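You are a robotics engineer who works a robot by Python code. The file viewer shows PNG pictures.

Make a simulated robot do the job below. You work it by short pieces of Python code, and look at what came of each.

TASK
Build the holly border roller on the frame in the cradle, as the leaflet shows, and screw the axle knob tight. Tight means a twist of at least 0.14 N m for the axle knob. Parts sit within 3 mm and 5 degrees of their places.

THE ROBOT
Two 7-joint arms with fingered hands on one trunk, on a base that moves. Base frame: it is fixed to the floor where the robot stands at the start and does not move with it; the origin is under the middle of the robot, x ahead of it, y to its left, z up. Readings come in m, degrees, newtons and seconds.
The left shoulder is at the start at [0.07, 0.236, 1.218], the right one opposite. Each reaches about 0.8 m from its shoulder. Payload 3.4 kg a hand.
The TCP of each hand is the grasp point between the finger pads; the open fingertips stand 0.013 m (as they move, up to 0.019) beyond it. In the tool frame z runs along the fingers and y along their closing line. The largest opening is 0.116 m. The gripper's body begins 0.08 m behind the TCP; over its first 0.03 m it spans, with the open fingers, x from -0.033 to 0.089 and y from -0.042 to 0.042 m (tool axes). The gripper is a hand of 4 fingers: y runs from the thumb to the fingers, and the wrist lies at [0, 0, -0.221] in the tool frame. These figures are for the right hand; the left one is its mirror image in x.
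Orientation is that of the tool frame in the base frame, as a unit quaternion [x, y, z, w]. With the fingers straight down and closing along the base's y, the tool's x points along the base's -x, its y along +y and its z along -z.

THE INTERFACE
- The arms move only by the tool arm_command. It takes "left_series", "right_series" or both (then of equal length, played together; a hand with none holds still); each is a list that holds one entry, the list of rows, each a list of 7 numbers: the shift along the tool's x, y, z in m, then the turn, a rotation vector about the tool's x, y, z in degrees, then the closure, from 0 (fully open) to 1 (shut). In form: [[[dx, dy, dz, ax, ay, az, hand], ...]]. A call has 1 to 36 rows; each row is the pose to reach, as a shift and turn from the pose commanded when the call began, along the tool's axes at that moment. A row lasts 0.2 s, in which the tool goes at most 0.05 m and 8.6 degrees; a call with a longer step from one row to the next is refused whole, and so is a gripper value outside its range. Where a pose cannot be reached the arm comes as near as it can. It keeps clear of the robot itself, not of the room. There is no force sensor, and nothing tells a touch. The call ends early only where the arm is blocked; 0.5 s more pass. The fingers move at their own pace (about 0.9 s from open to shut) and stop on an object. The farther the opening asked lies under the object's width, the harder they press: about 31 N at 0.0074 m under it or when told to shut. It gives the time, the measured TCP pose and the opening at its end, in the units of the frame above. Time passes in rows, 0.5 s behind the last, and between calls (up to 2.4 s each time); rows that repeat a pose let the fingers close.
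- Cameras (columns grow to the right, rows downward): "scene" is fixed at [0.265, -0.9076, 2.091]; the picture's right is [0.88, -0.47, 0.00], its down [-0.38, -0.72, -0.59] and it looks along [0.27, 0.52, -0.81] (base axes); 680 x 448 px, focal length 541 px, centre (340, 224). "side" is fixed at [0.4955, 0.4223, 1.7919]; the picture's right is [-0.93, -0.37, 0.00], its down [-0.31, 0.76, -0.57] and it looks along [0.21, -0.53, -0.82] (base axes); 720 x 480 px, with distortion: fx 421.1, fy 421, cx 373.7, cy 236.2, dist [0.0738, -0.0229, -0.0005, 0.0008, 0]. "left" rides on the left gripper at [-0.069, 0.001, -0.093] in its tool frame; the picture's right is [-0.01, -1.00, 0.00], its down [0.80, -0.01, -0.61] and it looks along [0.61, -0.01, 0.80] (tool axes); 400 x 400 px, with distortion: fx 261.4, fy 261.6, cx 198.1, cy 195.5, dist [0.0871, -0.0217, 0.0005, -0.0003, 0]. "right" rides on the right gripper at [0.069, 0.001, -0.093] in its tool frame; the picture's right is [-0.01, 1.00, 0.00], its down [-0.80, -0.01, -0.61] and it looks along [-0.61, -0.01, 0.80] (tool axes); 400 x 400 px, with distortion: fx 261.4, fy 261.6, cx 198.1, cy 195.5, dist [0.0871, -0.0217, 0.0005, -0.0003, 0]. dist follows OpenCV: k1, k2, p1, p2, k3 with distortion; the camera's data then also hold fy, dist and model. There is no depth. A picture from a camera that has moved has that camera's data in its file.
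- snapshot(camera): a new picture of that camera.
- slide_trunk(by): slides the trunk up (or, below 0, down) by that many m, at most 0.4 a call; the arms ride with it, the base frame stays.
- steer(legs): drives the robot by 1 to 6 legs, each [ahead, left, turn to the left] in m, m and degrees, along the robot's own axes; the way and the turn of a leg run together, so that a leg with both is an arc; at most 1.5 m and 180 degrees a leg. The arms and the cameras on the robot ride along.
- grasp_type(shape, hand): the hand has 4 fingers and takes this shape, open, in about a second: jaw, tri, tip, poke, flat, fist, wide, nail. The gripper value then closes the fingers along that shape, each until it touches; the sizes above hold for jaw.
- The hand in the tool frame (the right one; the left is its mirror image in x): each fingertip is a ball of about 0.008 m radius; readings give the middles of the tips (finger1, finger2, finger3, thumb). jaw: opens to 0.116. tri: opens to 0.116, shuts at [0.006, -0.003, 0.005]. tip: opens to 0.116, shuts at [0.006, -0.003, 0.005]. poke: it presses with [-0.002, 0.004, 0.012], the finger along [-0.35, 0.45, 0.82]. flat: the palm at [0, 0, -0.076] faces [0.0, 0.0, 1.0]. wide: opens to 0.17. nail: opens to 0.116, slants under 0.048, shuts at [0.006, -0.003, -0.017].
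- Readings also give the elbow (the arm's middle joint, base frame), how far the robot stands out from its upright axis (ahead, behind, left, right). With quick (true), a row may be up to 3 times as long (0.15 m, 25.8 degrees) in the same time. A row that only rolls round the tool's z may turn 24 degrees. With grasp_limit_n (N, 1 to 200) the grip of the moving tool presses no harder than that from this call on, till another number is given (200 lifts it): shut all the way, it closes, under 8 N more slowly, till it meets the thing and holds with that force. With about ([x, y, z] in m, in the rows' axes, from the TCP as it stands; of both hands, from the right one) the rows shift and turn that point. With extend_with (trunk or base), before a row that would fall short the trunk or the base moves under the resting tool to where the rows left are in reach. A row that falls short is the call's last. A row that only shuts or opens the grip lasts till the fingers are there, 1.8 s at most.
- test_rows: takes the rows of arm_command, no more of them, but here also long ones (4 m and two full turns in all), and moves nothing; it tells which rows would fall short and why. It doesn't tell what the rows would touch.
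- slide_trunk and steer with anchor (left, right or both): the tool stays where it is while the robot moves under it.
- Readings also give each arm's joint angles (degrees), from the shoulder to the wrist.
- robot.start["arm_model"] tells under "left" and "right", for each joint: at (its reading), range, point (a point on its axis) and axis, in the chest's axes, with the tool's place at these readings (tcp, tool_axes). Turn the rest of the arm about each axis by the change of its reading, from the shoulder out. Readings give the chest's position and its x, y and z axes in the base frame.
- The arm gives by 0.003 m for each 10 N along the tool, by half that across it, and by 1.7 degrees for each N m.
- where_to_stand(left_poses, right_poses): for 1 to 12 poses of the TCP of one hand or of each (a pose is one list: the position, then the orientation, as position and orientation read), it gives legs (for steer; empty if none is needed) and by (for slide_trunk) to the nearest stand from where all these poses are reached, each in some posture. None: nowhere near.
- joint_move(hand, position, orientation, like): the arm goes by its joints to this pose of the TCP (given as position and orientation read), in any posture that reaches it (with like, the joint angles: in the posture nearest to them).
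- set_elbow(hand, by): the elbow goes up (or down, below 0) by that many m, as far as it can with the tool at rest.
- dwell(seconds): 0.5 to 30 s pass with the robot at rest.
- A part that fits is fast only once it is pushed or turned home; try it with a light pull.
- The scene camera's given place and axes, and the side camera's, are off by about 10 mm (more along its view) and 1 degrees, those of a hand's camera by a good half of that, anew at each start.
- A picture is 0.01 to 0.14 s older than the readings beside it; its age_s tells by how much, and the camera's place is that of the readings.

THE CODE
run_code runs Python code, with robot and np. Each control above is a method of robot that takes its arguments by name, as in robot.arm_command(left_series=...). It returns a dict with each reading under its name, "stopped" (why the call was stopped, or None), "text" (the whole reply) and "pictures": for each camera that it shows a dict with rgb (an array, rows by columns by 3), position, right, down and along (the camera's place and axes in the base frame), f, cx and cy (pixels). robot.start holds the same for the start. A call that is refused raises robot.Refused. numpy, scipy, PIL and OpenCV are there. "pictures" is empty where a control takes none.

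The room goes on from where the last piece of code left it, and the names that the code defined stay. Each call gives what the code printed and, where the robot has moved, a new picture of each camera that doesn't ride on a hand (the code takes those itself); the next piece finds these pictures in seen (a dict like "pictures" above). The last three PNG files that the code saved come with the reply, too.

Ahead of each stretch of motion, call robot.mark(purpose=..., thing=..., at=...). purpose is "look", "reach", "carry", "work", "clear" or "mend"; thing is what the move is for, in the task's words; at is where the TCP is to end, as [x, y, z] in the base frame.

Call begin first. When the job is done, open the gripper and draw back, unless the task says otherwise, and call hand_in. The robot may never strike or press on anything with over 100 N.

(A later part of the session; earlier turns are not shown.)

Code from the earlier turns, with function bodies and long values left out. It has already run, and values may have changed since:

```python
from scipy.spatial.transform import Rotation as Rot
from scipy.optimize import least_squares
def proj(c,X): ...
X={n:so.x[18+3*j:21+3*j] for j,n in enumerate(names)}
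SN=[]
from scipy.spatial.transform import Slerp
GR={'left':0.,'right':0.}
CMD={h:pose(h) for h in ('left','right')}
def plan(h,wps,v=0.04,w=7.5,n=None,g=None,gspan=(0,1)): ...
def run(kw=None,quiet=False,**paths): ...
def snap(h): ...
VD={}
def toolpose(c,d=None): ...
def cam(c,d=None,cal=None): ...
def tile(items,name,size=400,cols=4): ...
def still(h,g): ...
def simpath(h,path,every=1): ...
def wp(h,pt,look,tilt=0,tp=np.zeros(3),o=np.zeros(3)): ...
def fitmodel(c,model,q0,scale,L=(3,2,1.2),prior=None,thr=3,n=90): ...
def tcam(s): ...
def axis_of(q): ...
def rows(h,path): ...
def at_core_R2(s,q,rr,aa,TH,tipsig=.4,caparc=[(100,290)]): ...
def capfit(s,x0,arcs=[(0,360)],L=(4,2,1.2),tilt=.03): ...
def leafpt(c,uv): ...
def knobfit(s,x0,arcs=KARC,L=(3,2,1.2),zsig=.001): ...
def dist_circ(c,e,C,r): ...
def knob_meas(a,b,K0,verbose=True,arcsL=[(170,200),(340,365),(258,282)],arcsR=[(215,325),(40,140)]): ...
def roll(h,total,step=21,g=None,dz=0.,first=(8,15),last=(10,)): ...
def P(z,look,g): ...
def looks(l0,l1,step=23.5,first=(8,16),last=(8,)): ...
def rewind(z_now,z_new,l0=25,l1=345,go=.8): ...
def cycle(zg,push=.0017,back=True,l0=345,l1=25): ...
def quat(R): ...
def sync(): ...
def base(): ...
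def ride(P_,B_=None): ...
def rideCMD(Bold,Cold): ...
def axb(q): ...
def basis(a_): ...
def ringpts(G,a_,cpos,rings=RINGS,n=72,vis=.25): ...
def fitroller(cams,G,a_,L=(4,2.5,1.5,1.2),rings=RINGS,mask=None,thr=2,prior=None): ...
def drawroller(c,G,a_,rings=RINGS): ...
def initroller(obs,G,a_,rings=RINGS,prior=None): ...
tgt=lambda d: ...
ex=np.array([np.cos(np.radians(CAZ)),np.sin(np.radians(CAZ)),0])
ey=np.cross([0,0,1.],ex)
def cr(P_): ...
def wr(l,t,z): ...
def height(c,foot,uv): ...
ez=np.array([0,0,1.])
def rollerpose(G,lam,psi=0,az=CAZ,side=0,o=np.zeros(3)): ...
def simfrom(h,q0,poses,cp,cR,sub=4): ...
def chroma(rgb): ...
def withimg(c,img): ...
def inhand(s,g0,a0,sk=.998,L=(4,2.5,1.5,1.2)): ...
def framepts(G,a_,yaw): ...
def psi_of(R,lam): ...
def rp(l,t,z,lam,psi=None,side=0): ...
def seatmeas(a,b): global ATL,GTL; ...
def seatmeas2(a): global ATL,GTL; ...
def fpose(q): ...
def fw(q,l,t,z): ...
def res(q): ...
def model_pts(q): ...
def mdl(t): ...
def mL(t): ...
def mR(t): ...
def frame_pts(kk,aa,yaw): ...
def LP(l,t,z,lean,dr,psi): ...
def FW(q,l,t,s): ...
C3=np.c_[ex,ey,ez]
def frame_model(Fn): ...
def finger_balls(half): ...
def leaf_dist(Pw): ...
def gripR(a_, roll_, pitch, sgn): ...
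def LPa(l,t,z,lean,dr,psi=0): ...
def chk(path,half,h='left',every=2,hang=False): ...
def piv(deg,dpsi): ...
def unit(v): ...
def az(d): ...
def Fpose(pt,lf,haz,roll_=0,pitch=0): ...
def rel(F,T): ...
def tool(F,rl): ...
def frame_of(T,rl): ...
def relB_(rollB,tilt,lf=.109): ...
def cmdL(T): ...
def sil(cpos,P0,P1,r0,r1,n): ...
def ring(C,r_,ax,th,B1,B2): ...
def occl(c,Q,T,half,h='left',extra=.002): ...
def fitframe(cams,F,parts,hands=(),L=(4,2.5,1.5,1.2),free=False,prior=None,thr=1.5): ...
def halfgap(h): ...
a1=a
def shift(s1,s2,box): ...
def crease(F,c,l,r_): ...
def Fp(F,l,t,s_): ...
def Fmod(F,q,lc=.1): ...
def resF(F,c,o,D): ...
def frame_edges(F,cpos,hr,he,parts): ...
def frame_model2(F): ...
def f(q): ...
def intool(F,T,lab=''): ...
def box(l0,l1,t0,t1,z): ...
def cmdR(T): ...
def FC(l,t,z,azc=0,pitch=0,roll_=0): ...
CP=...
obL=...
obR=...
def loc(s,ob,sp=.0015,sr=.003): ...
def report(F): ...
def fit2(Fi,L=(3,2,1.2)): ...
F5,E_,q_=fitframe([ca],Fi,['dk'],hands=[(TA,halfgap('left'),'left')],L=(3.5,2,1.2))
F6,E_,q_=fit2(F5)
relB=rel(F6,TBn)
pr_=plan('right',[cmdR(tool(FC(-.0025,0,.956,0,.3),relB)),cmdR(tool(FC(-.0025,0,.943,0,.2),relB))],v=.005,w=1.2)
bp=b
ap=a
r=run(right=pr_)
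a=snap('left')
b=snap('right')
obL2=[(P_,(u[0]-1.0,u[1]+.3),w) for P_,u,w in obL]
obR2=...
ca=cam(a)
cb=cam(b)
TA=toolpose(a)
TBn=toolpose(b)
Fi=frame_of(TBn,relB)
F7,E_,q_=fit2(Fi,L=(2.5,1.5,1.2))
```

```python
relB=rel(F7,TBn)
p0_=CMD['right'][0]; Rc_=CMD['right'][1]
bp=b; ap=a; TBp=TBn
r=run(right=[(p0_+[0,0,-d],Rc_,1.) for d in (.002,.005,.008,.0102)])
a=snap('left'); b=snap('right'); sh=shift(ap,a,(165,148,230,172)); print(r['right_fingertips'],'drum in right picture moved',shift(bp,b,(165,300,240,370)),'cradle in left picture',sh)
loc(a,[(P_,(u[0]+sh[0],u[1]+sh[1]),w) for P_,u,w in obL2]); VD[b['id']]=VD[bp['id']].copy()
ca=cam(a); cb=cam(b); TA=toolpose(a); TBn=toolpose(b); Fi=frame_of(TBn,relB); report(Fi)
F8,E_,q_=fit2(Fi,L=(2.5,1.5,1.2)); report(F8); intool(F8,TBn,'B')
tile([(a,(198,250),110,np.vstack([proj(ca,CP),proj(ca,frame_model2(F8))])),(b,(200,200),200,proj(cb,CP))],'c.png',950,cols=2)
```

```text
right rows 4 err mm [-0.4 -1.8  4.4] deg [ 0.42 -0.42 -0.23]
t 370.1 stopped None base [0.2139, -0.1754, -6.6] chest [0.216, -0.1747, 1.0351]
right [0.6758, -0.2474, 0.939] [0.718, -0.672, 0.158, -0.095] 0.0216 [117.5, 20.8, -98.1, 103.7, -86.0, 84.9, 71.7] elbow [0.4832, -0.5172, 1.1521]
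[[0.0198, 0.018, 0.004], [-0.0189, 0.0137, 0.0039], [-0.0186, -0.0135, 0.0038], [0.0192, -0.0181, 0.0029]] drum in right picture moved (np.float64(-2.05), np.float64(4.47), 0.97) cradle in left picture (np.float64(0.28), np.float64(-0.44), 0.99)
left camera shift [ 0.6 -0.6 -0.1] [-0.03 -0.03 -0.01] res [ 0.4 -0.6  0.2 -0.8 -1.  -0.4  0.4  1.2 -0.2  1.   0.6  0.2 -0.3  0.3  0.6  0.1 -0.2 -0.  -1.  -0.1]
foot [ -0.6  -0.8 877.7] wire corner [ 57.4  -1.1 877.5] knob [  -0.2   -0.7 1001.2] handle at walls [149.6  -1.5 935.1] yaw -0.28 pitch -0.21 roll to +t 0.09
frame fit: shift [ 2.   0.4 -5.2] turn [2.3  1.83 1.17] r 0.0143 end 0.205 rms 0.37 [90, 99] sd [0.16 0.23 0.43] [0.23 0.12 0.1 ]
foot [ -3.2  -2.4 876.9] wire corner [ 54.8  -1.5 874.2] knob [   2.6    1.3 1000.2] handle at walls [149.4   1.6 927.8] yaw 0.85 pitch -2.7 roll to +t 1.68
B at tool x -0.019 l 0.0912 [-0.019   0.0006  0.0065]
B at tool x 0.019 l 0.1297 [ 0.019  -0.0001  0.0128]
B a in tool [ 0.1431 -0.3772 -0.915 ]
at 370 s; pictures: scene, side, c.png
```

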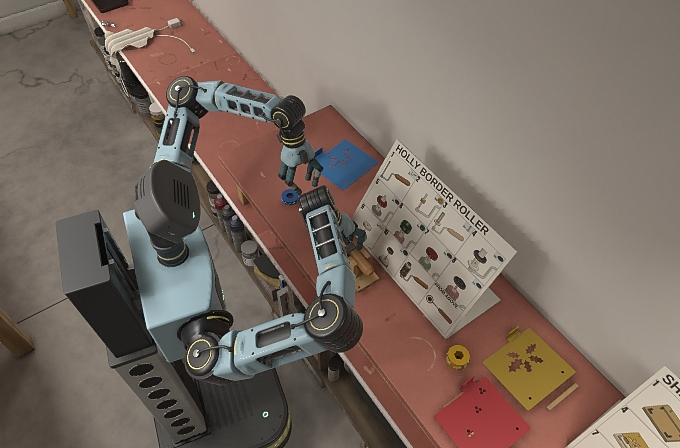

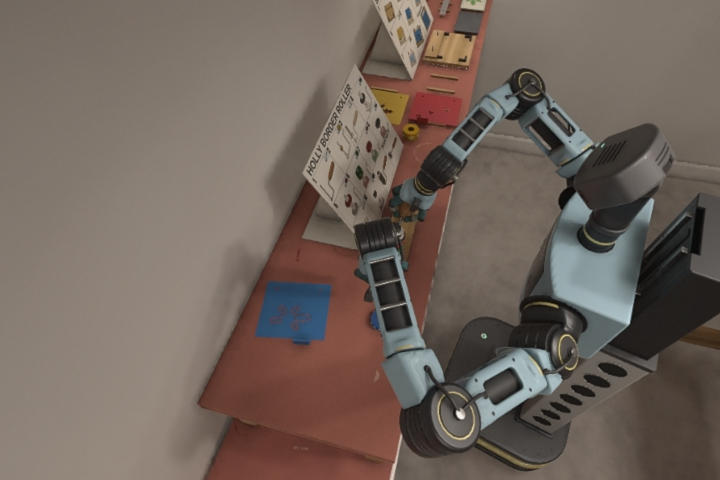

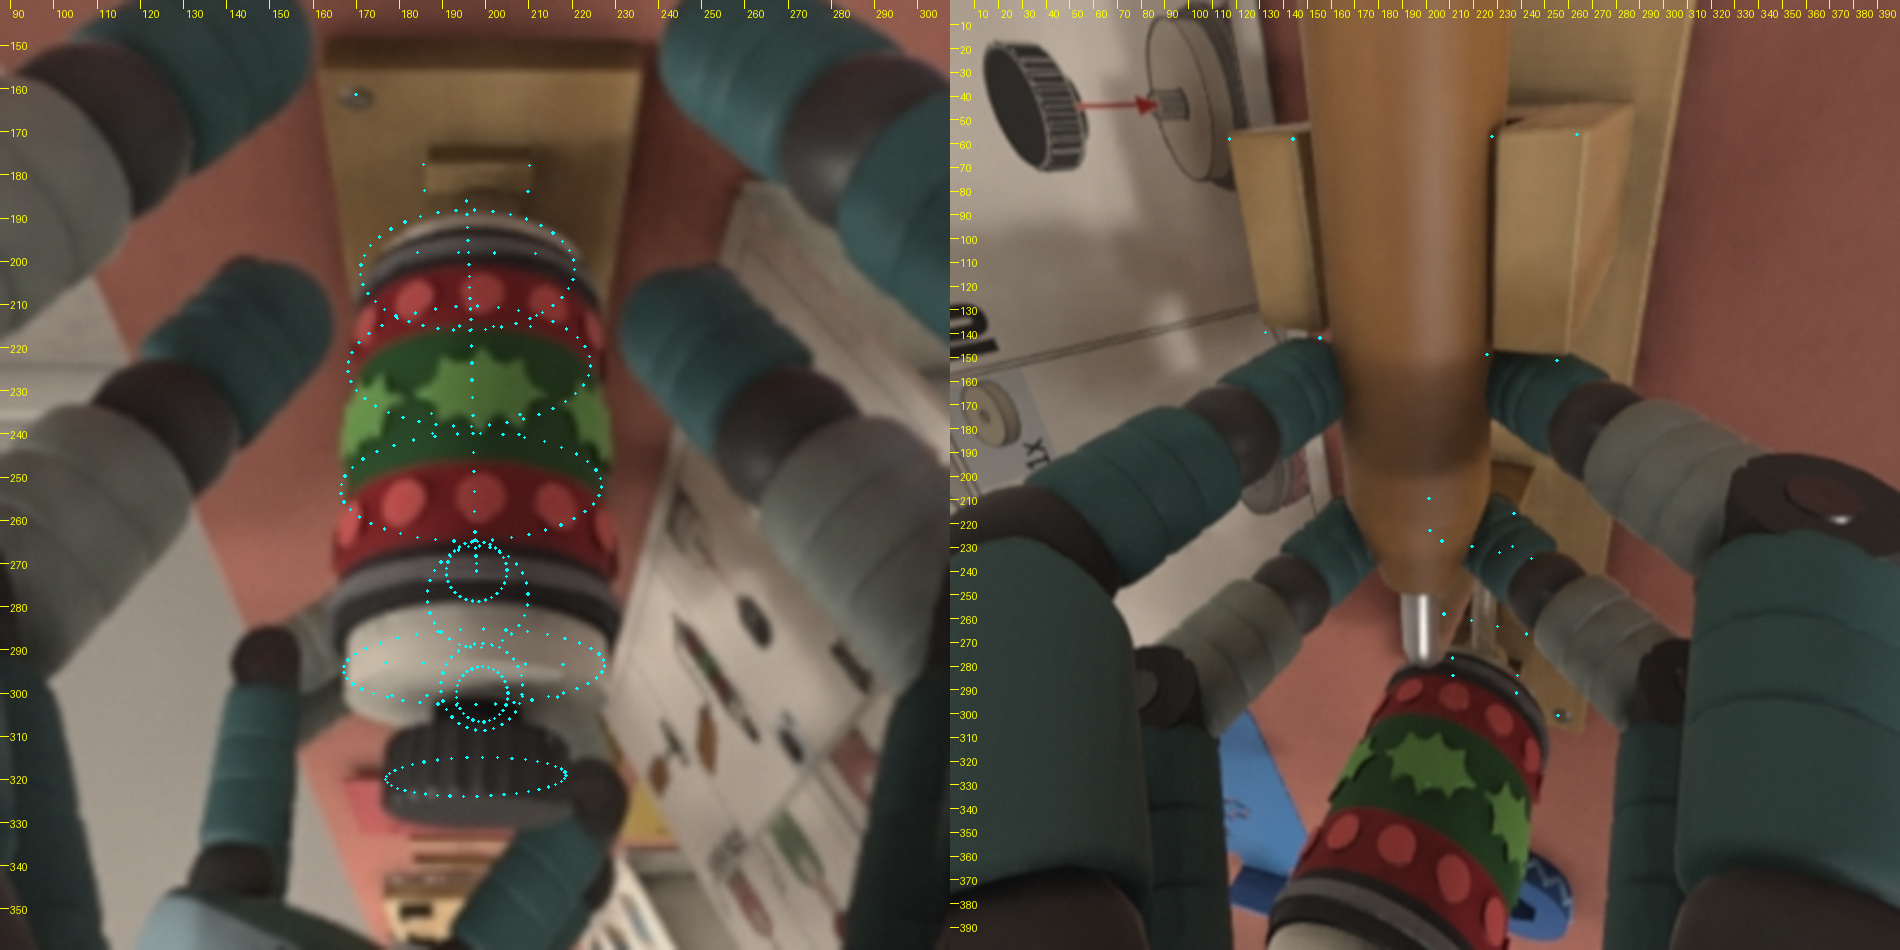

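```python
Fi=FC(-.001,0,.9405,0,-2)
F8,E_,q_=fitframe([ca],Fi,['dk'],hands=[(TA,halfgap('left'),'left')],L=(3,2,1.2)); report(F8)
F8,E_,q_=fit2(F8,L=(3,2,1.2)); report(F8); intool(F8,TBn,'B')
s27=[s for s in SN if s['id'] in (21,22,23,24,25,26,27,28)]
tile([(a,(198,250),110,proj(ca,frame_model2(F8))),(b,(225,275),45,proj(cb,frame_model2(F8))),(a1,(140,315),25,[])]+[(s,(200,190),50,[]) for s in s27[:3]],'c.png',650,cols=3)
```

```text
frame fit: shift [ 1.1 -0.2 -0.6] turn [ 0.21 -0.15 -0.06] r 0.014 end 0.205 rms 0.2 [129] sd [5.23 0.65 0.44] [0.23 0.21 3.01]
foot [ -2.9   1.3 882.3] wire corner [ 55.    1.2 880.1] knob [   1.8    0.9 1005.7] handle at walls [149.2   1.  934.5] yaw -0.05 pitch -2.19 roll to +t -0.17
frame fit: shift [-0.1 -0.6 -0.8] turn [0.22 0.17 0.16] r 0.014 end 0.205 rms 0.28 [126, 91] sd [0.14 0.21 0.33] [0.18 0.09 0.09]
foot [ -2.6   0.7 881.9] wire corner [ 55.4   0.8 879.5] knob [   2.7    0.7 1005.3] handle at walls [149.8   0.9 933.5] yaw 0.1 pitch -2.43 roll to +t -0.02
B at tool x -0.019 l 0.0903 [-0.019  -0.0014  0.0013]
B at tool x 0.019 l 0.1287 [ 0.019  -0.0018  0.0073]
B a in tool [ 0.1408 -0.3495 -0.9263]
at 370 s; pictures: c.png
```

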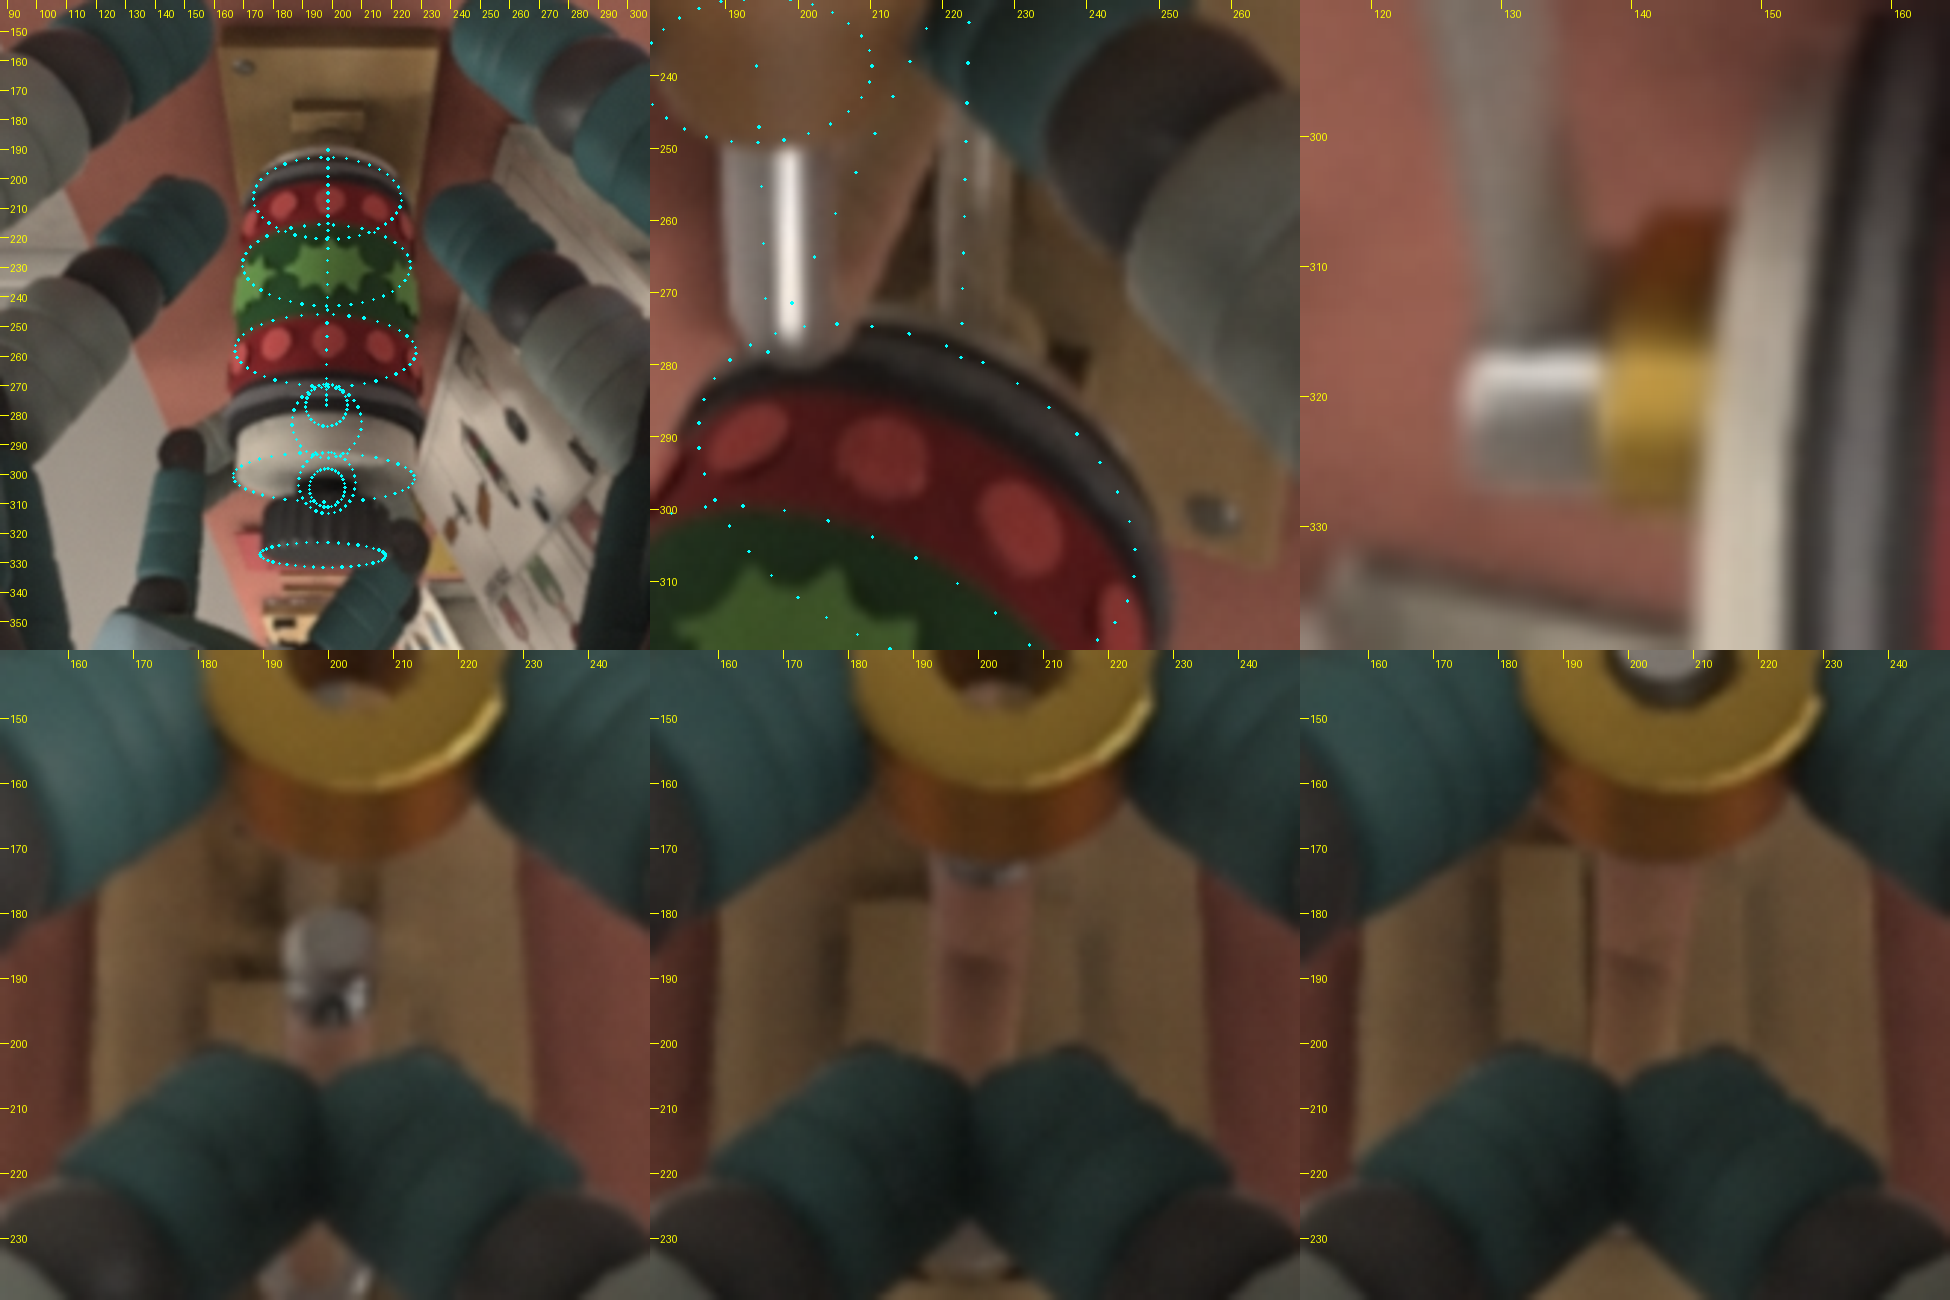

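```python
oR=TBp[0]-bp['cmd'][0]; dRr=TBp[1]@bp['cmd'][1].T
def FCf(lf,zf,pitch,t=0.):   # by the foot's place
    M=FC(0,0,0,0,pitch)[1]; return (wr(lf,t,zf)+M[:,2]*.058,M)
seq=[FCf(-.0015,.880,0),FCf(-.0005,.8835,1.2),FCf(.0007,.8835,1.4),FCf(.0007,.880,1.4),FCf(.0007,.8775,1.4),FCf(.0005,.8755,1.2)]
pr_=[(*cmdR(tool(F,relB)),1.) for F in seq]; print([((p_-CMD['right'][0])@C3*1e3).round(1).tolist() for p_,_,_ in pr_])
ap=a; b_prev=b
r=run(right=pr_)
a=snap('left'); b=snap('right'); sh=shift(ap,a,(165,148,230,170)); print(r['right_fingertips'],'drum in right picture vs unloaded',shift(bp,b,(165,300,240,370)),'cradle in left picture',sh)
VD[a['id']]=VD[ap['id']].copy(); VD[b['id']]=VD[bp['id']].copy()
ca=cam(a); cb=cam(b); TA=toolpose(a); TBn=toolpose(b); Fi=frame_of(TBn,relB); report(Fi)
F9,E_,q_=fitframe([ca],Fi,['dk'],hands=[(TA,halfgap('left'),'left')],L=(3.5,2,1.2)); report(F9)
F9,E_,q_=fit2(F9,L=(3,2,1.2)); report(F9); intool(F9,TBn,'B')
tile([(a,(198,250),110,np.vstack([proj(ca,CP),proj(ca,frame_model2(F9))])),(b,(200,200),200,proj(cb,CP))],'c.png',950,cols=2)
```

```text
[[0.1, 0.1, 5.4], [-0.2, 0.1, 11.1], [0.8, 0.1, 11.5], [0.8, 0.1, 8.0], [0.8, 0.1, 5.5], [0.8, 0.1, 3.1]]
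right rows 6 err mm [-1.2 -1.2 -0.2] deg [ 0.1  -0.08 -0.05]
t 371.9 stopped None base [0.2139, -0.1754, -6.6] chest [0.2163, -0.1743, 1.0349]
right [0.6752, -0.2476, 0.9375] [0.721, -0.667, 0.165, -0.088] 0.0219 [117.7, 20.1, -98.2, 103.3, -86.2, 85.7, 71.0] elbow [0.4865, -0.5114, 1.156]
[[0.0198, 0.018, 0.004], [-0.0189, 0.0137, 0.0039], [-0.0186, -0.0135, 0.0038], [0.0192, -0.0181, 0.0029]] drum in right picture vs unloaded (np.float64(-0.83), np.float64(0.48), 0.98) cradle in left picture (np.float64(-0.76), np.float64(0.39), 0.99)
foot [  1.1  -1.3 875.1] wire corner [ 59.1  -1.1 876.2] knob [ -1.3  -0.9 998.5] handle at walls [149.9  -0.6 936. ] yaw 0.2 pitch 1.11 roll to +t 0.19
frame fit: shift [0.8 0.7 1.4] turn [ 0.01 -0.11 -0.65] r 0.014 end 0.205 rms 0.19 [133] sd [5.27 0.6  0.43] [0.2  0.21 3.03]
foot [  0.5   0.8 876.5] wire corner [ 58.5   0.4 877.6] knob [  -1.9    1.1 1000. ] handle at walls [149.3  -0.2 937.4] yaw -0.45 pitch 1.11 roll to +t 0.1
frame fit: shift [-0.5 -0.9 -0.7] turn [ 0.14 -0.19 -0.27] r 0.014 end 0.205 rms 0.26 [126, 96] sd [0.09 0.16 0.23] [0.12 0.1  0.07]
foot [  1.2   0.9 876. ] wire corner [ 59.2   0.2 877. ] knob [ -0.9   0.7 999.5] handle at walls [150.2  -1.1 936.6] yaw -0.73 pitch 0.99 roll to +t -0.1
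B at tool x -0.019 l 0.0901 [-0.019   0.0001  0.0007]
B at tool x 0.019 l 0.1284 [0.019 0.    0.005]
B a in tool [ 0.1047 -0.3458 -0.9324]
at 372 s; pictures: scene, side, c.png
```

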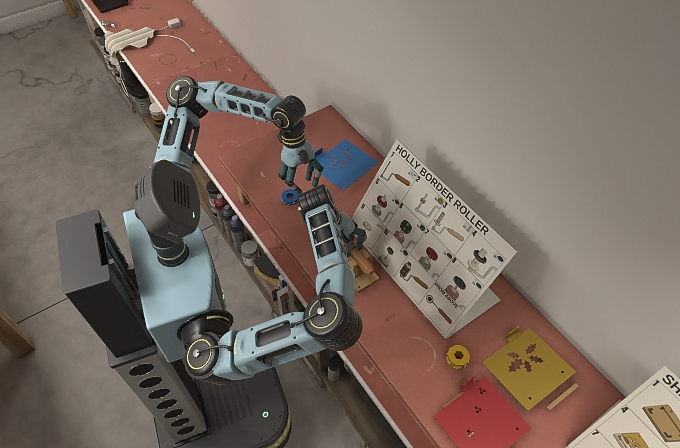

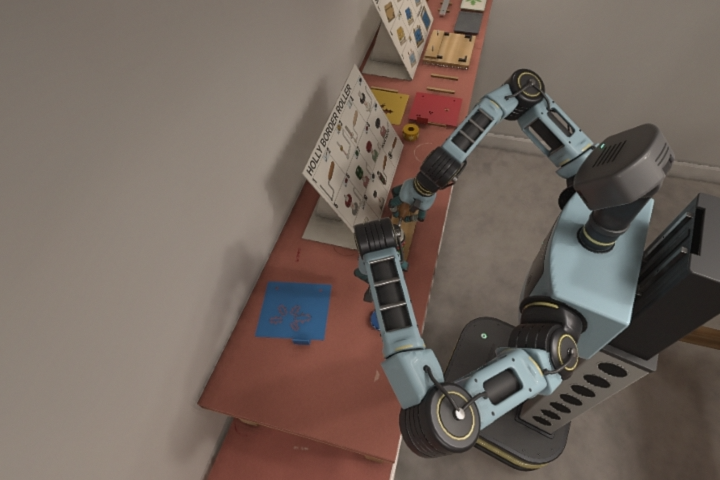

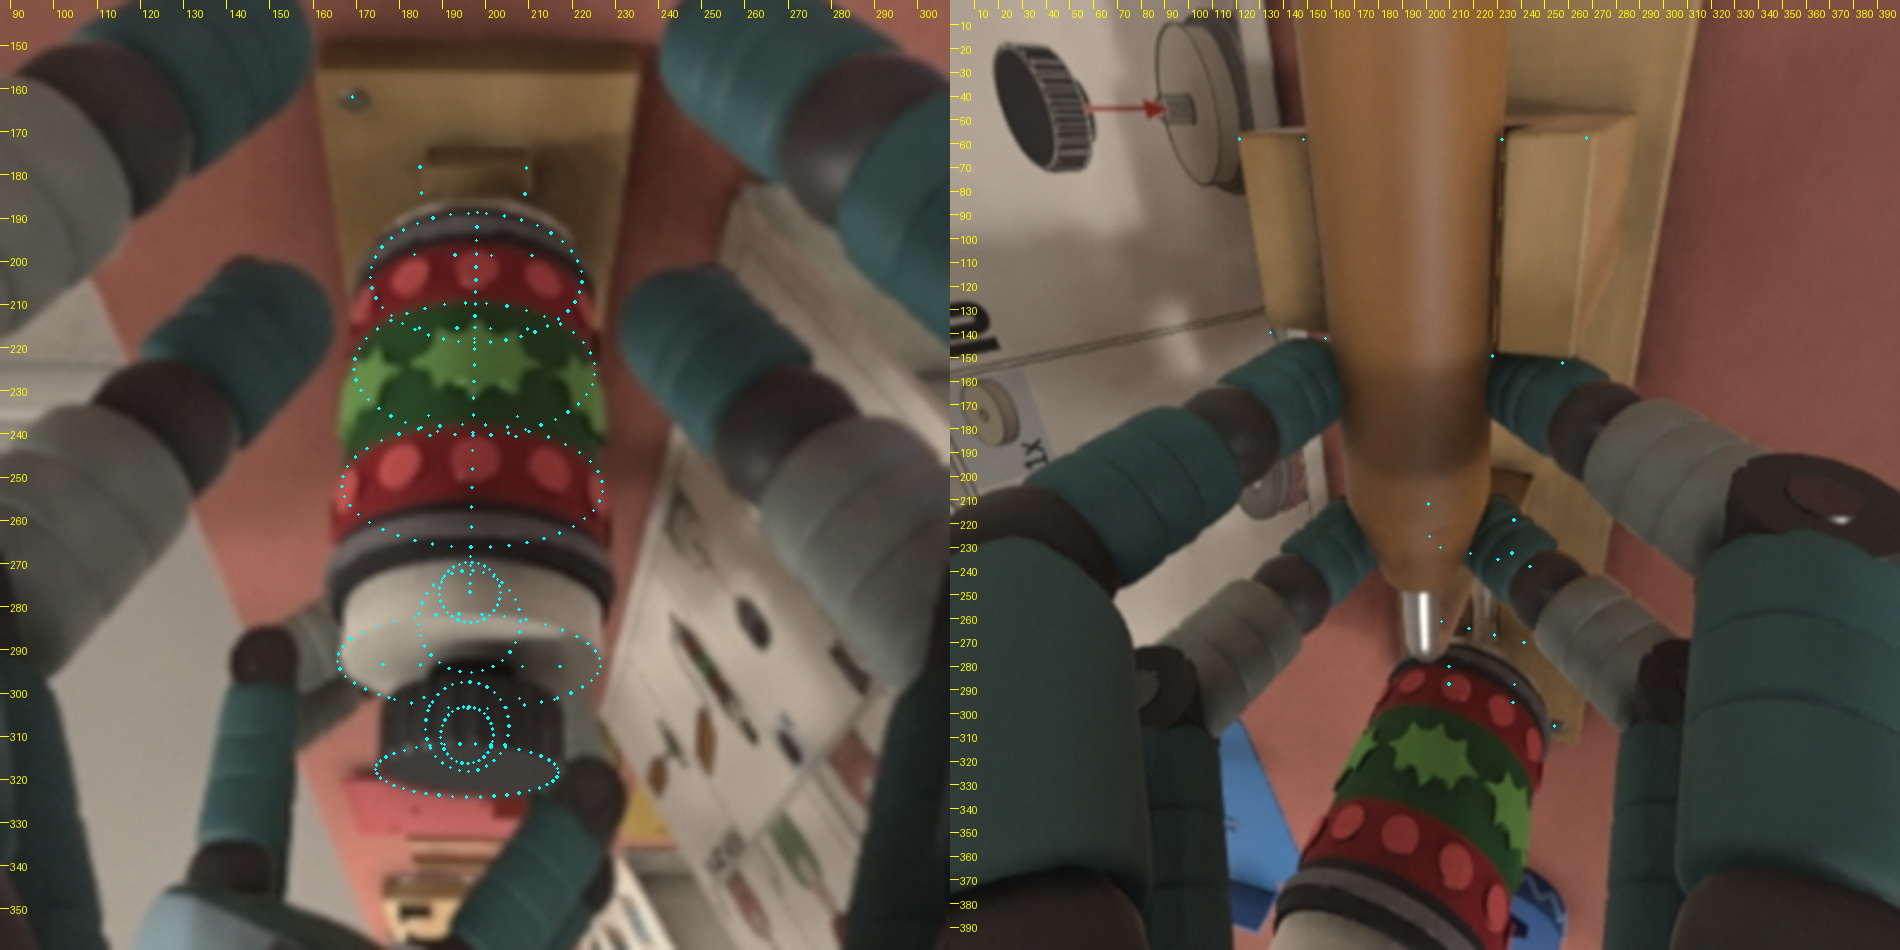

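```python
relB=rel(F9,TBn); oR=TBn[0]-CMD['right'][0]; dRr=TBn[1]@CMD['right'][1].T
T1=cmdR(tool(FCf(.0007,.8755,.5,.0003),relB)); T2=cmdR(tool(FCf(.0002,.8752,0,.0002),relB))
print(((T2[0]-CMD['right'][0])@C3*1e3).round(1))
ap=a; bp=b
r=run(right=[(*T1,1.),(*T2,1.),(*T2,1.),(*T2,.80),(*T2,.73),(*T2,.66)])
a=snap('left'); b=snap('right'); print(r['right_fingertips'])
VD[a['id']]=VD[ap['id']].copy(); VD[b['id']]=VD[bp['id']].copy(); ca=cam(a); cb=cam(b); TA=toolpose(a); TBn=toolpose(b)
sh=shift(ap,a,(165,148,230,170)); print(sh,proj(ca,X['s1']))
FS=FCf(0,.875,0)
F10,E_,q_=fitframe([ca],FS,['dk'],hands=[(TA,halfgap('left'),'left')],L=(3,2,1.2)); report(F10)
F10,E_,q_=fit2(FS,L=(3,2,1.2)); report(F10)
tile([(a,(198,250),110,np.vstack([proj(ca,CP),proj(ca,frame_model2(FS))])),(b,(200,200),200,proj(cb,frame_model2(FS)))],'c.png',950,cols=2)
```

```text
[ 0.1  0.8 -2.7]
right rows 6 err mm [-0.  -0.3  1.6] deg [ 0.33 -0.21 -0.15]
t 373.9 stopped None base [0.214, -0.1754, -6.6] chest [0.2161, -0.1743, 1.0349]
right [0.6771, -0.2467, 0.9366] [0.724, -0.665, 0.157, -0.096] 0.0389 [117.1, 21.0, -98.1, 103.7, -86.4, 84.6, 70.5] elbow [0.4831, -0.5153, 1.1521]
[[0.0186, 0.028, 0.004], [-0.0195, 0.0267, 0.0053], [-0.0192, -0.0282, 0.0055], [0.0198, -0.0269, 0.0051]]
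(np.float64(0.05), np.float64(-0.07), 1.0) [[169.2693 161.8675]]
frame fit: shift [0.4 0.8 1.5] turn [-0.4  -0.05 -0.29] r 0.014 end 0.205 rms 0.23 [136] sd [5.13 0.61 0.42] [0.21 0.24 2.96]
foot [ -0.3   1.  875.8] wire corner [ 57.7   0.7 876.2] knob [ -1.2   1.  999.3] handle at walls [149.3   0.2 934.9] yaw -0.29 pitch 0.4 roll to +t -0.01
frame fit: shift [ 0.1 -0.4 -0.1] turn [-0.03  0.99  0.21] r 0.014 end 0.205 rms 0.38 [125, 167] sd [0.09 0.15 0.23] [0.12 0.1  0.06]
foot [  0.4  -1.3 875.1] wire corner [ 58.4  -1.1 875. ] knob [  0.5   0.8 998.5] handle at walls [150.4   0.2 932.9] yaw 0.21 pitch -0.08 roll to +t 0.99
at 374 s; pictures: scene, side, c.png
```

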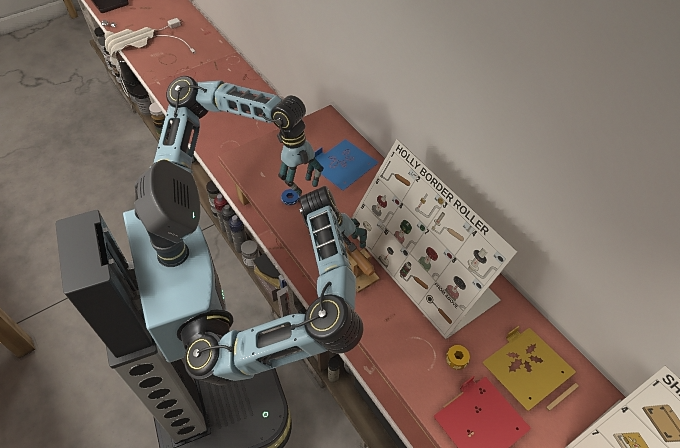

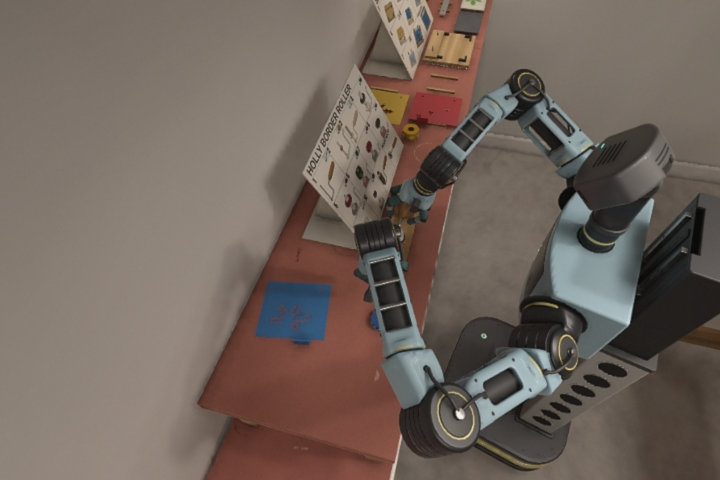

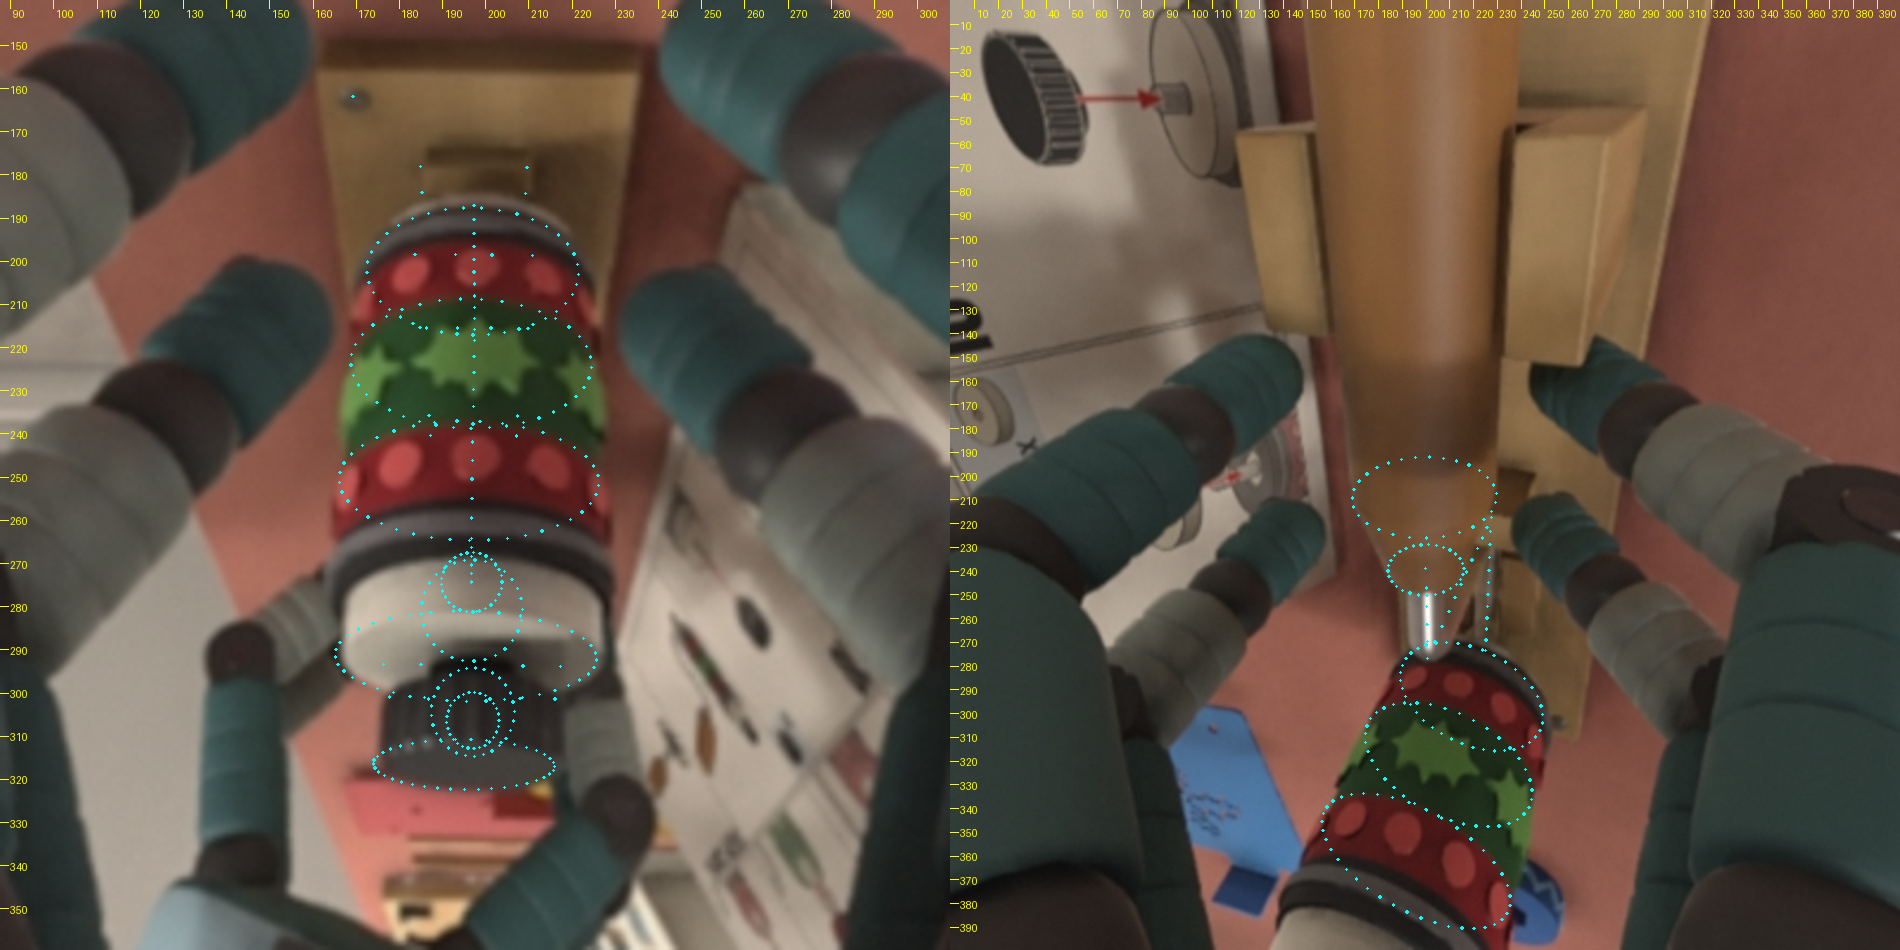

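```python
oR=TBn[0]-CMD['right'][0]; dRr=TBn[1]@CMD['right'][1].T; oL=TA[0]-CMD['left'][0]; dRo=TA[1]@CMD['left'][1].T; print(oR,oL)
RE=relB_(10,-15)[1]; relE=(np.array([.182,0,.001])-RE@[-.019,0,.0045],RE); TE=tool(FS,relE)
Rs_=Slerp([0,1],Rot.from_matrix([TBn[1],TE[1]]))
pr_=plan('right',[cmdR((TBn[0]-TBn[1][:,2]*.03-ex*.001,TBn[1])),cmdR((wr(.135,-.012,.982),Rs_(.4).as_matrix())),cmdR((TE[0]-TE[1][:,2]*.035,Rs_(.95).as_matrix())),cmdR(TE)],g=.63,v=.016,w=6)
KT=Fp(F10,0,0,.9985); print(cr(KT))
pl=plan('left',[cmdL(wp('left',wr(-.085,0,1.018),281,-8)),cmdL(wp('left',wr(-.03,0,1.03),288,-2)),cmdL(wp('left',KT+[0,0,.021],292,0))],g=.76,v=.022,w=6)
pl=still('left',GR['left'])*(len(pr_)-len(pl))+pl; print(len(pl),len(pr_))
M=frame_model2(FS); WALL=np.array([wr(l,t,z) for l in np.linspace(.1345,.1645,11) for t in (-.026,-.02,-.015,.015,.02,.026) for z in (.925,.932,.938)])
for i in range(len(pr_)):
    HB=finger_balls(.028)*[-1,1,1,1]; WB=pr_[i][0]+oR+HB[:,:3]@(dRr@pr_[i][1]).T; HA=finger_balls(.022); WA=pl[i][0]+oL+HA[:,:3]@pl[i][1].T
    print(i,'B-walls',round((np.linalg.norm(WALL[:,None]-WB[None],axis=2)-HB[:,3][None]).min()*1e3,1),'A-roller',round((np.linalg.norm(M[:,None]-WA[None],axis=2)-HA[:,3][None]).min()*1e3),'A-B',round((np.linalg.norm(WA[:,None]-WB[None],axis=2)-HA[:,3:4]-HB[:,3][None]).min()*1e3))
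simpath('right',pr_,every=6); simpath('left',pl,every=6)
tr=robot.test_rows(left_series=[rows('left',pl)],right_series=[rows('right',pr_)])['text'][:200]; print(tr)
```

```text
[-0.0006 -0.0014  0.0013] [ 0.0009  0.0015 -0.003 ]
[[  0.5   0.8 998.5]]
13 13
0 B-walls 0.7 A-roller 65 A-B 156
1 B-walls 7.4 A-roller 65 A-B 155
2 B-walls 13.7 A-roller 65 A-B 161
3 B-walls 20.3 A-roller 65 A-B 179
4 B-walls 23.7 A-roller 65 A-B 195
5 B-walls 23.5 A-roller 61 A-B 208
6 B-walls 25.2 A-roller 54 A-B 218
7 B-walls 23.6 A-roller 48 A-B 224
8 B-walls 26.5 A-roller 35 A-B 222
9 B-walls 28.2 A-roller 23 A-B 210
10 B-walls 22.2 A-roller 18 A-B 190
11 B-walls 13.6 A-roller 14 A-B 168
12 B-walls 9.5 A-roller 13 A-B 154
0 [117.  21. -97. 103. -86.  86.  70.] 0.0 elbow [ 0.485 -0.512  1.154] wrist [ 0.595 -0.228  1.15 ]
6 [115.  38. -92. 103. -74.  85.  53.] 0.0 elbow [ 0.449 -0.585  1.134] wrist [ 0.623 -0.341  1.192]
12 [109.  44. -95. 100. -71.  79.  41.] 0.0 elbow [ 0.44  -0.609  1.104] wrist [ 0.657 -0.398  1.143]
0 [ 132.   59. -110.  111.  -58.   86.   62.] 0.0 elbow [0.46  0.259 1.137] wrist [0.649 0.026 1.192]
6 [ 134.   53. -108.  106.  -56.   91.   67.] 0.0 elbow [0.472 0.238 1.158] wrist [ 0.648 -0.002  1.226]
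12 [ 131.   26. -105.   88.  -54.   96.   88.] 0.0 elbow [0.52  0.123 1.197] wrist [ 0.665 -0.141  1.244]
every row is in reach
left fingertips at the last pose, as now bent (base frame): [[0.635, -0.131, 1.016], [0.649, -0.167, 1.016], [0.694, -0.148, 1.016], [0.681, -0.113, 1.016]]
right fingertips at t
at 374 s; pictures: scene, side
```

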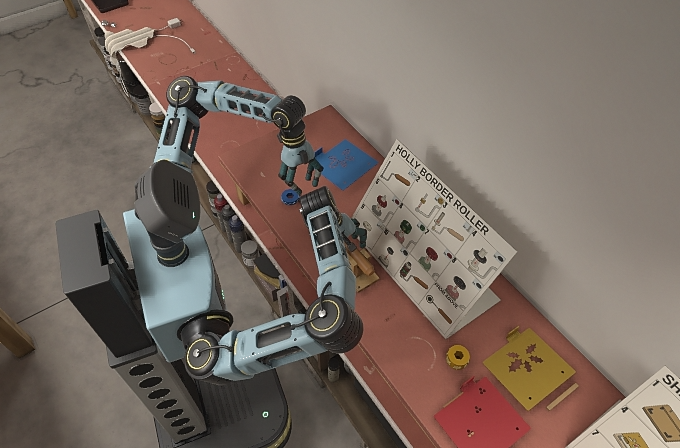

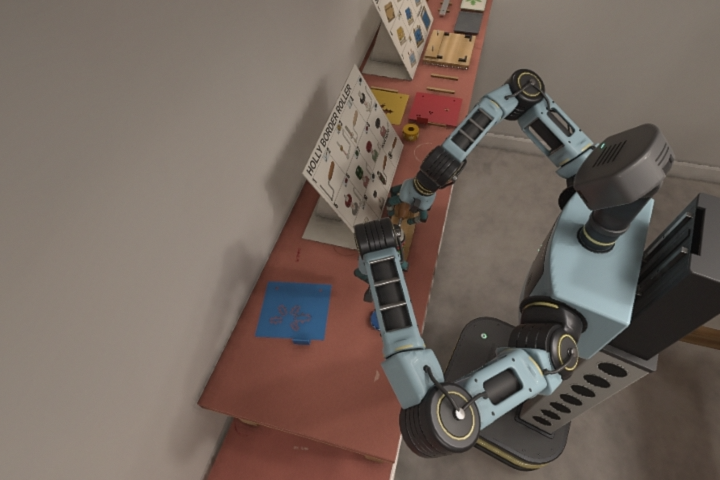

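```python
robot.mark(purpose='reach',thing='handle (to steady the frame) and axle knob',at=[float(v) for v in KT])
r=run(left=pl,right=pr_)
a=snap('left'); b=snap('right')
VD[a['id']]=np.zeros(6); VD[b['id']]=np.zeros(6); ca=cam(a); cb=cam(b); TA=toolpose(a); TBn=toolpose(b)
tile([(a,(200,200),200,np.vstack([proj(ca,CP),proj(ca,frame_model2(F10))])),(b,(200,200),200,np.vstack([proj(cb,CP),proj(cb,frame_model2(F10))]))],'c.png',1000,cols=2)
```

```text
left rows 13 err mm [ 1.3  3.  -0.8] deg [ 0.02 -0.11  0.41]
right rows 13 err mm [1.7 0.6 1.4] deg [ 0.18 -0.16 -0.18]
t 378.0 stopped None base [0.2139, -0.1754, -6.6] chest [0.2163, -0.1759, 1.0343]
left [0.6658, -0.1383, 1.0218] [0.83, -0.557, 0.001, 0.001] 0.0275 [134.6, 25.9, -109.6, 89.4, -50.9, 93.1, 86.2] elbow [0.5091, 0.1228, 1.2095]
right [0.6888, -0.3377, 0.9335] [0.743, -0.651, -0.039, -0.15] 0.0417 [107.2, 44.4, -91.7, 100.4, -72.2, 80.3, 42.8] elbow [0.4428, -0.6112, 1.0992]
at 378 s; pictures: scene, side, c.png
```

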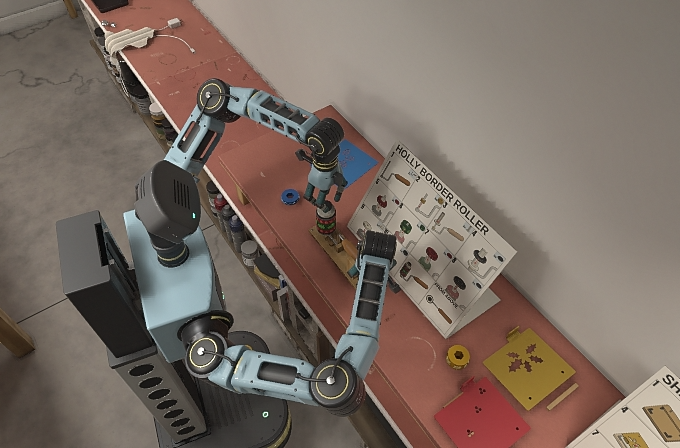

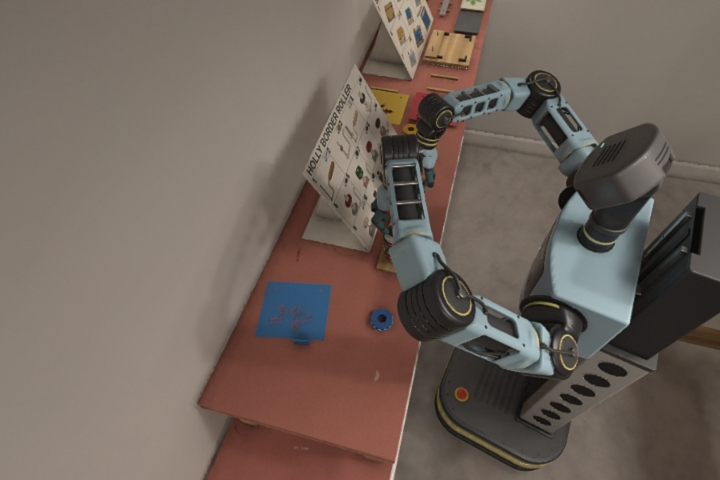

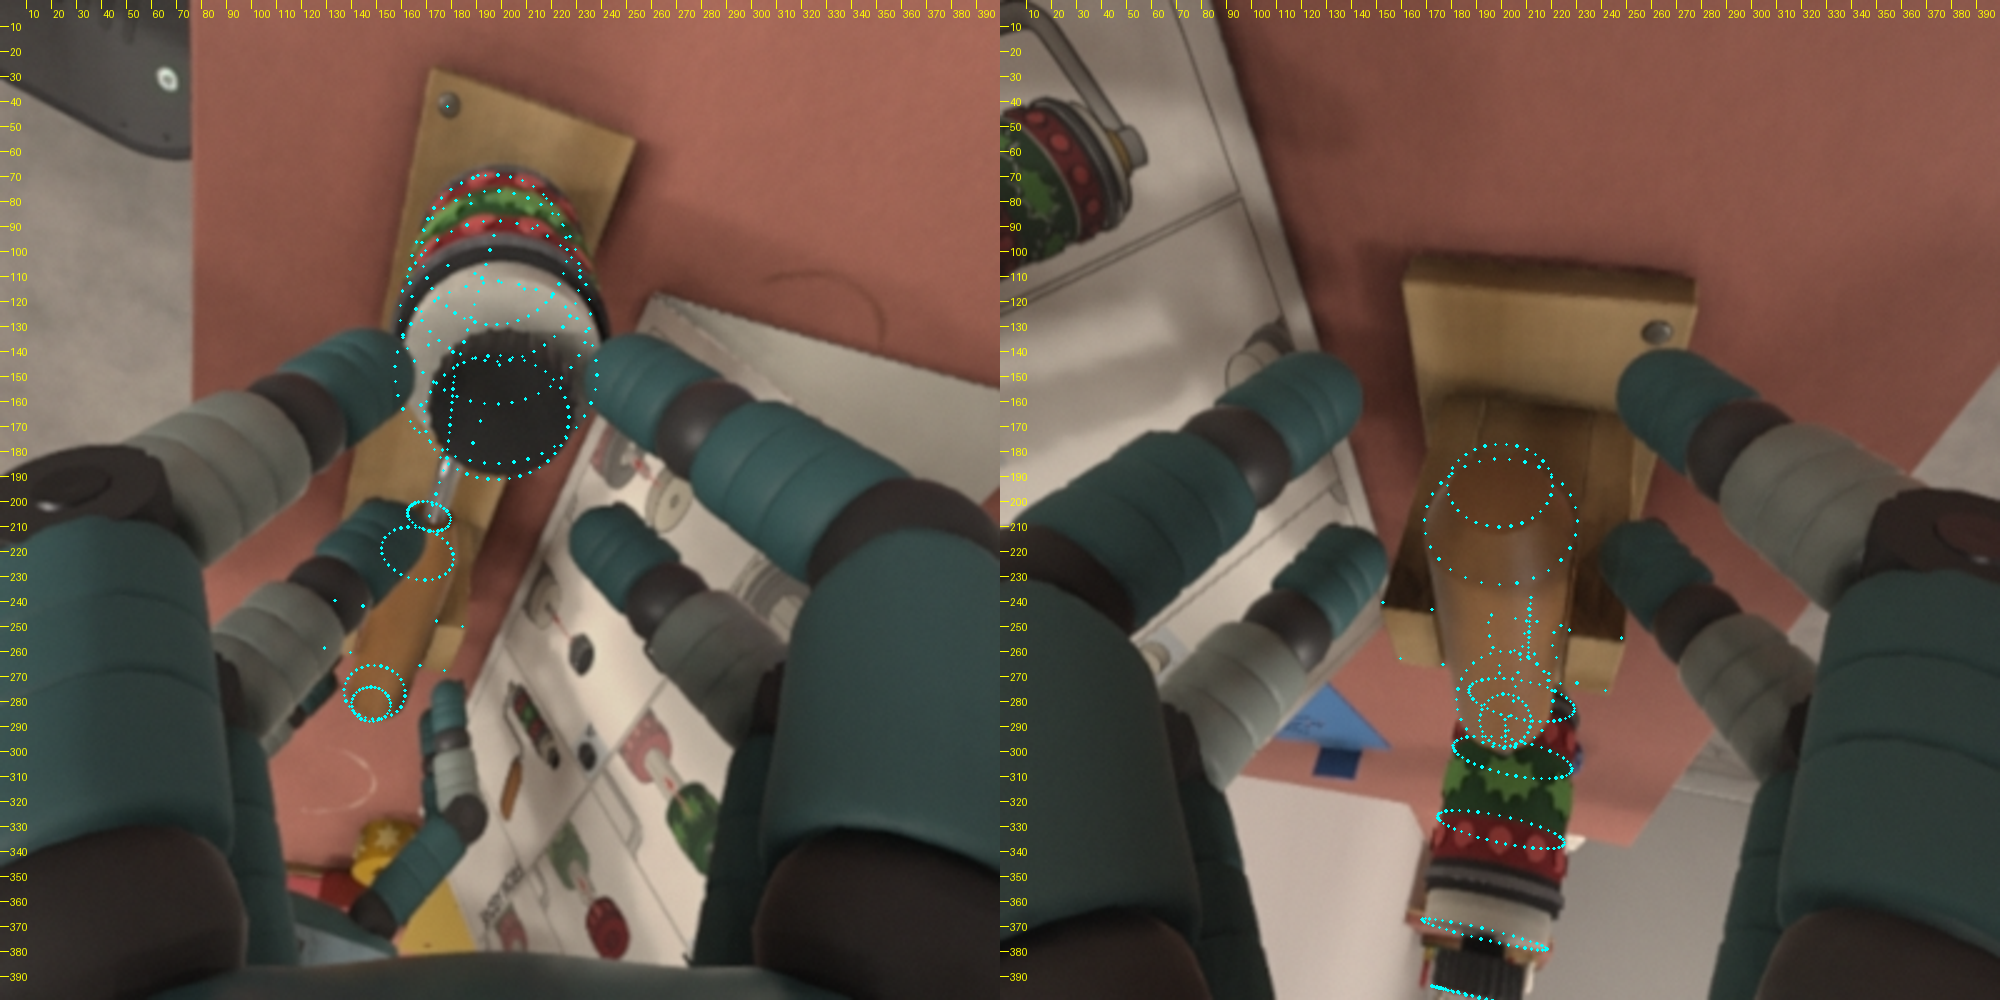

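```python
loc(b,[(X['s2'],(262.7,132.5),.4),(wr(.2,.035,.871),(161.5,112),.7),(wr(.2,-.035,.871),(278,122.5),.7),(wr(.1645,.026,.938),(153.5,242.5),1.),(wr(.1645,-.026,.938),(249.5,255.5),1.),(wr(.1345,.026,.938),(160.5,263.5),1.),(wr(.1345,-.026,.938),(243.5,276),1.)])
cb=cam(b); TBn=toolpose(b); intool(F10,TBn,'B'); print('axis at .182 in tool',TBn[1].T@(Fp(F10,.182,0,.933)-TBn[0]))
ct=tcam(a); K0=TA[1].T@(KT-TA[0]); Bz=TA[1].T@np.eye(3)
def mk(t): return [(t[:3],.0151,Bz,[(185,355)]),(t[:3]-Bz[:,2]*.0172+Bz[:,0]*t[3]+Bz[:,1]*t[4],.0232,Bz,[(30,150)]),(t[:3]-Bz[:,2]*.0263+Bz[:,0]*t[3]+Bz[:,1]*t[4],.0232,Bz,[(45,135)])]
t,sd_,e_,rm=fitmodel(ct,mk,np.r_[K0,0,0],[1e-3]*5,L=(3.5,2,1.2),thr=1.2,n=150,prior=lambda t:np.r_[.3*t[3:]/.0003,.3*(t[2]-K0[2])/.001])
Kt=t[:3]; print('knob top in left tool',Kt*1e3,'predicted',K0*1e3,rm,sd_*1e3)
tile([(a,(200,150),60,e_),(b,(200,215),70,proj(cb,frame_model2(F10)))],'c.png',900)
```

```text
right camera shift [ 0.9 -0.6 -0.1] [-0.01 -0.02 -0.  ] res [-0.8  0.3 -1.2 -0.3  3.8 -0.3  0.9 -1.1  0.2  0.1  0.7  0.1 -0.6  0.6]
B at tool x -0.019 l 0.1805 [-0.019   0.0025  0.0055]
B at tool x 0.019 l 0.2198 [ 0.019   0.0023 -0.0046]
B a in tool [-0.2514 -0.1901 -0.949 ]
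axis at .182 in tool [-0.0176  0.0025  0.0051]
knob top in left tool [ 0.0751 -0.8559 22.5959] predicted [ 1.0973  0.2909 22.6759] 0.09423343941329654 [0.3429 0.0441 0.4438 0.1126 0.1812]
at 378 s; pictures: c.png
```

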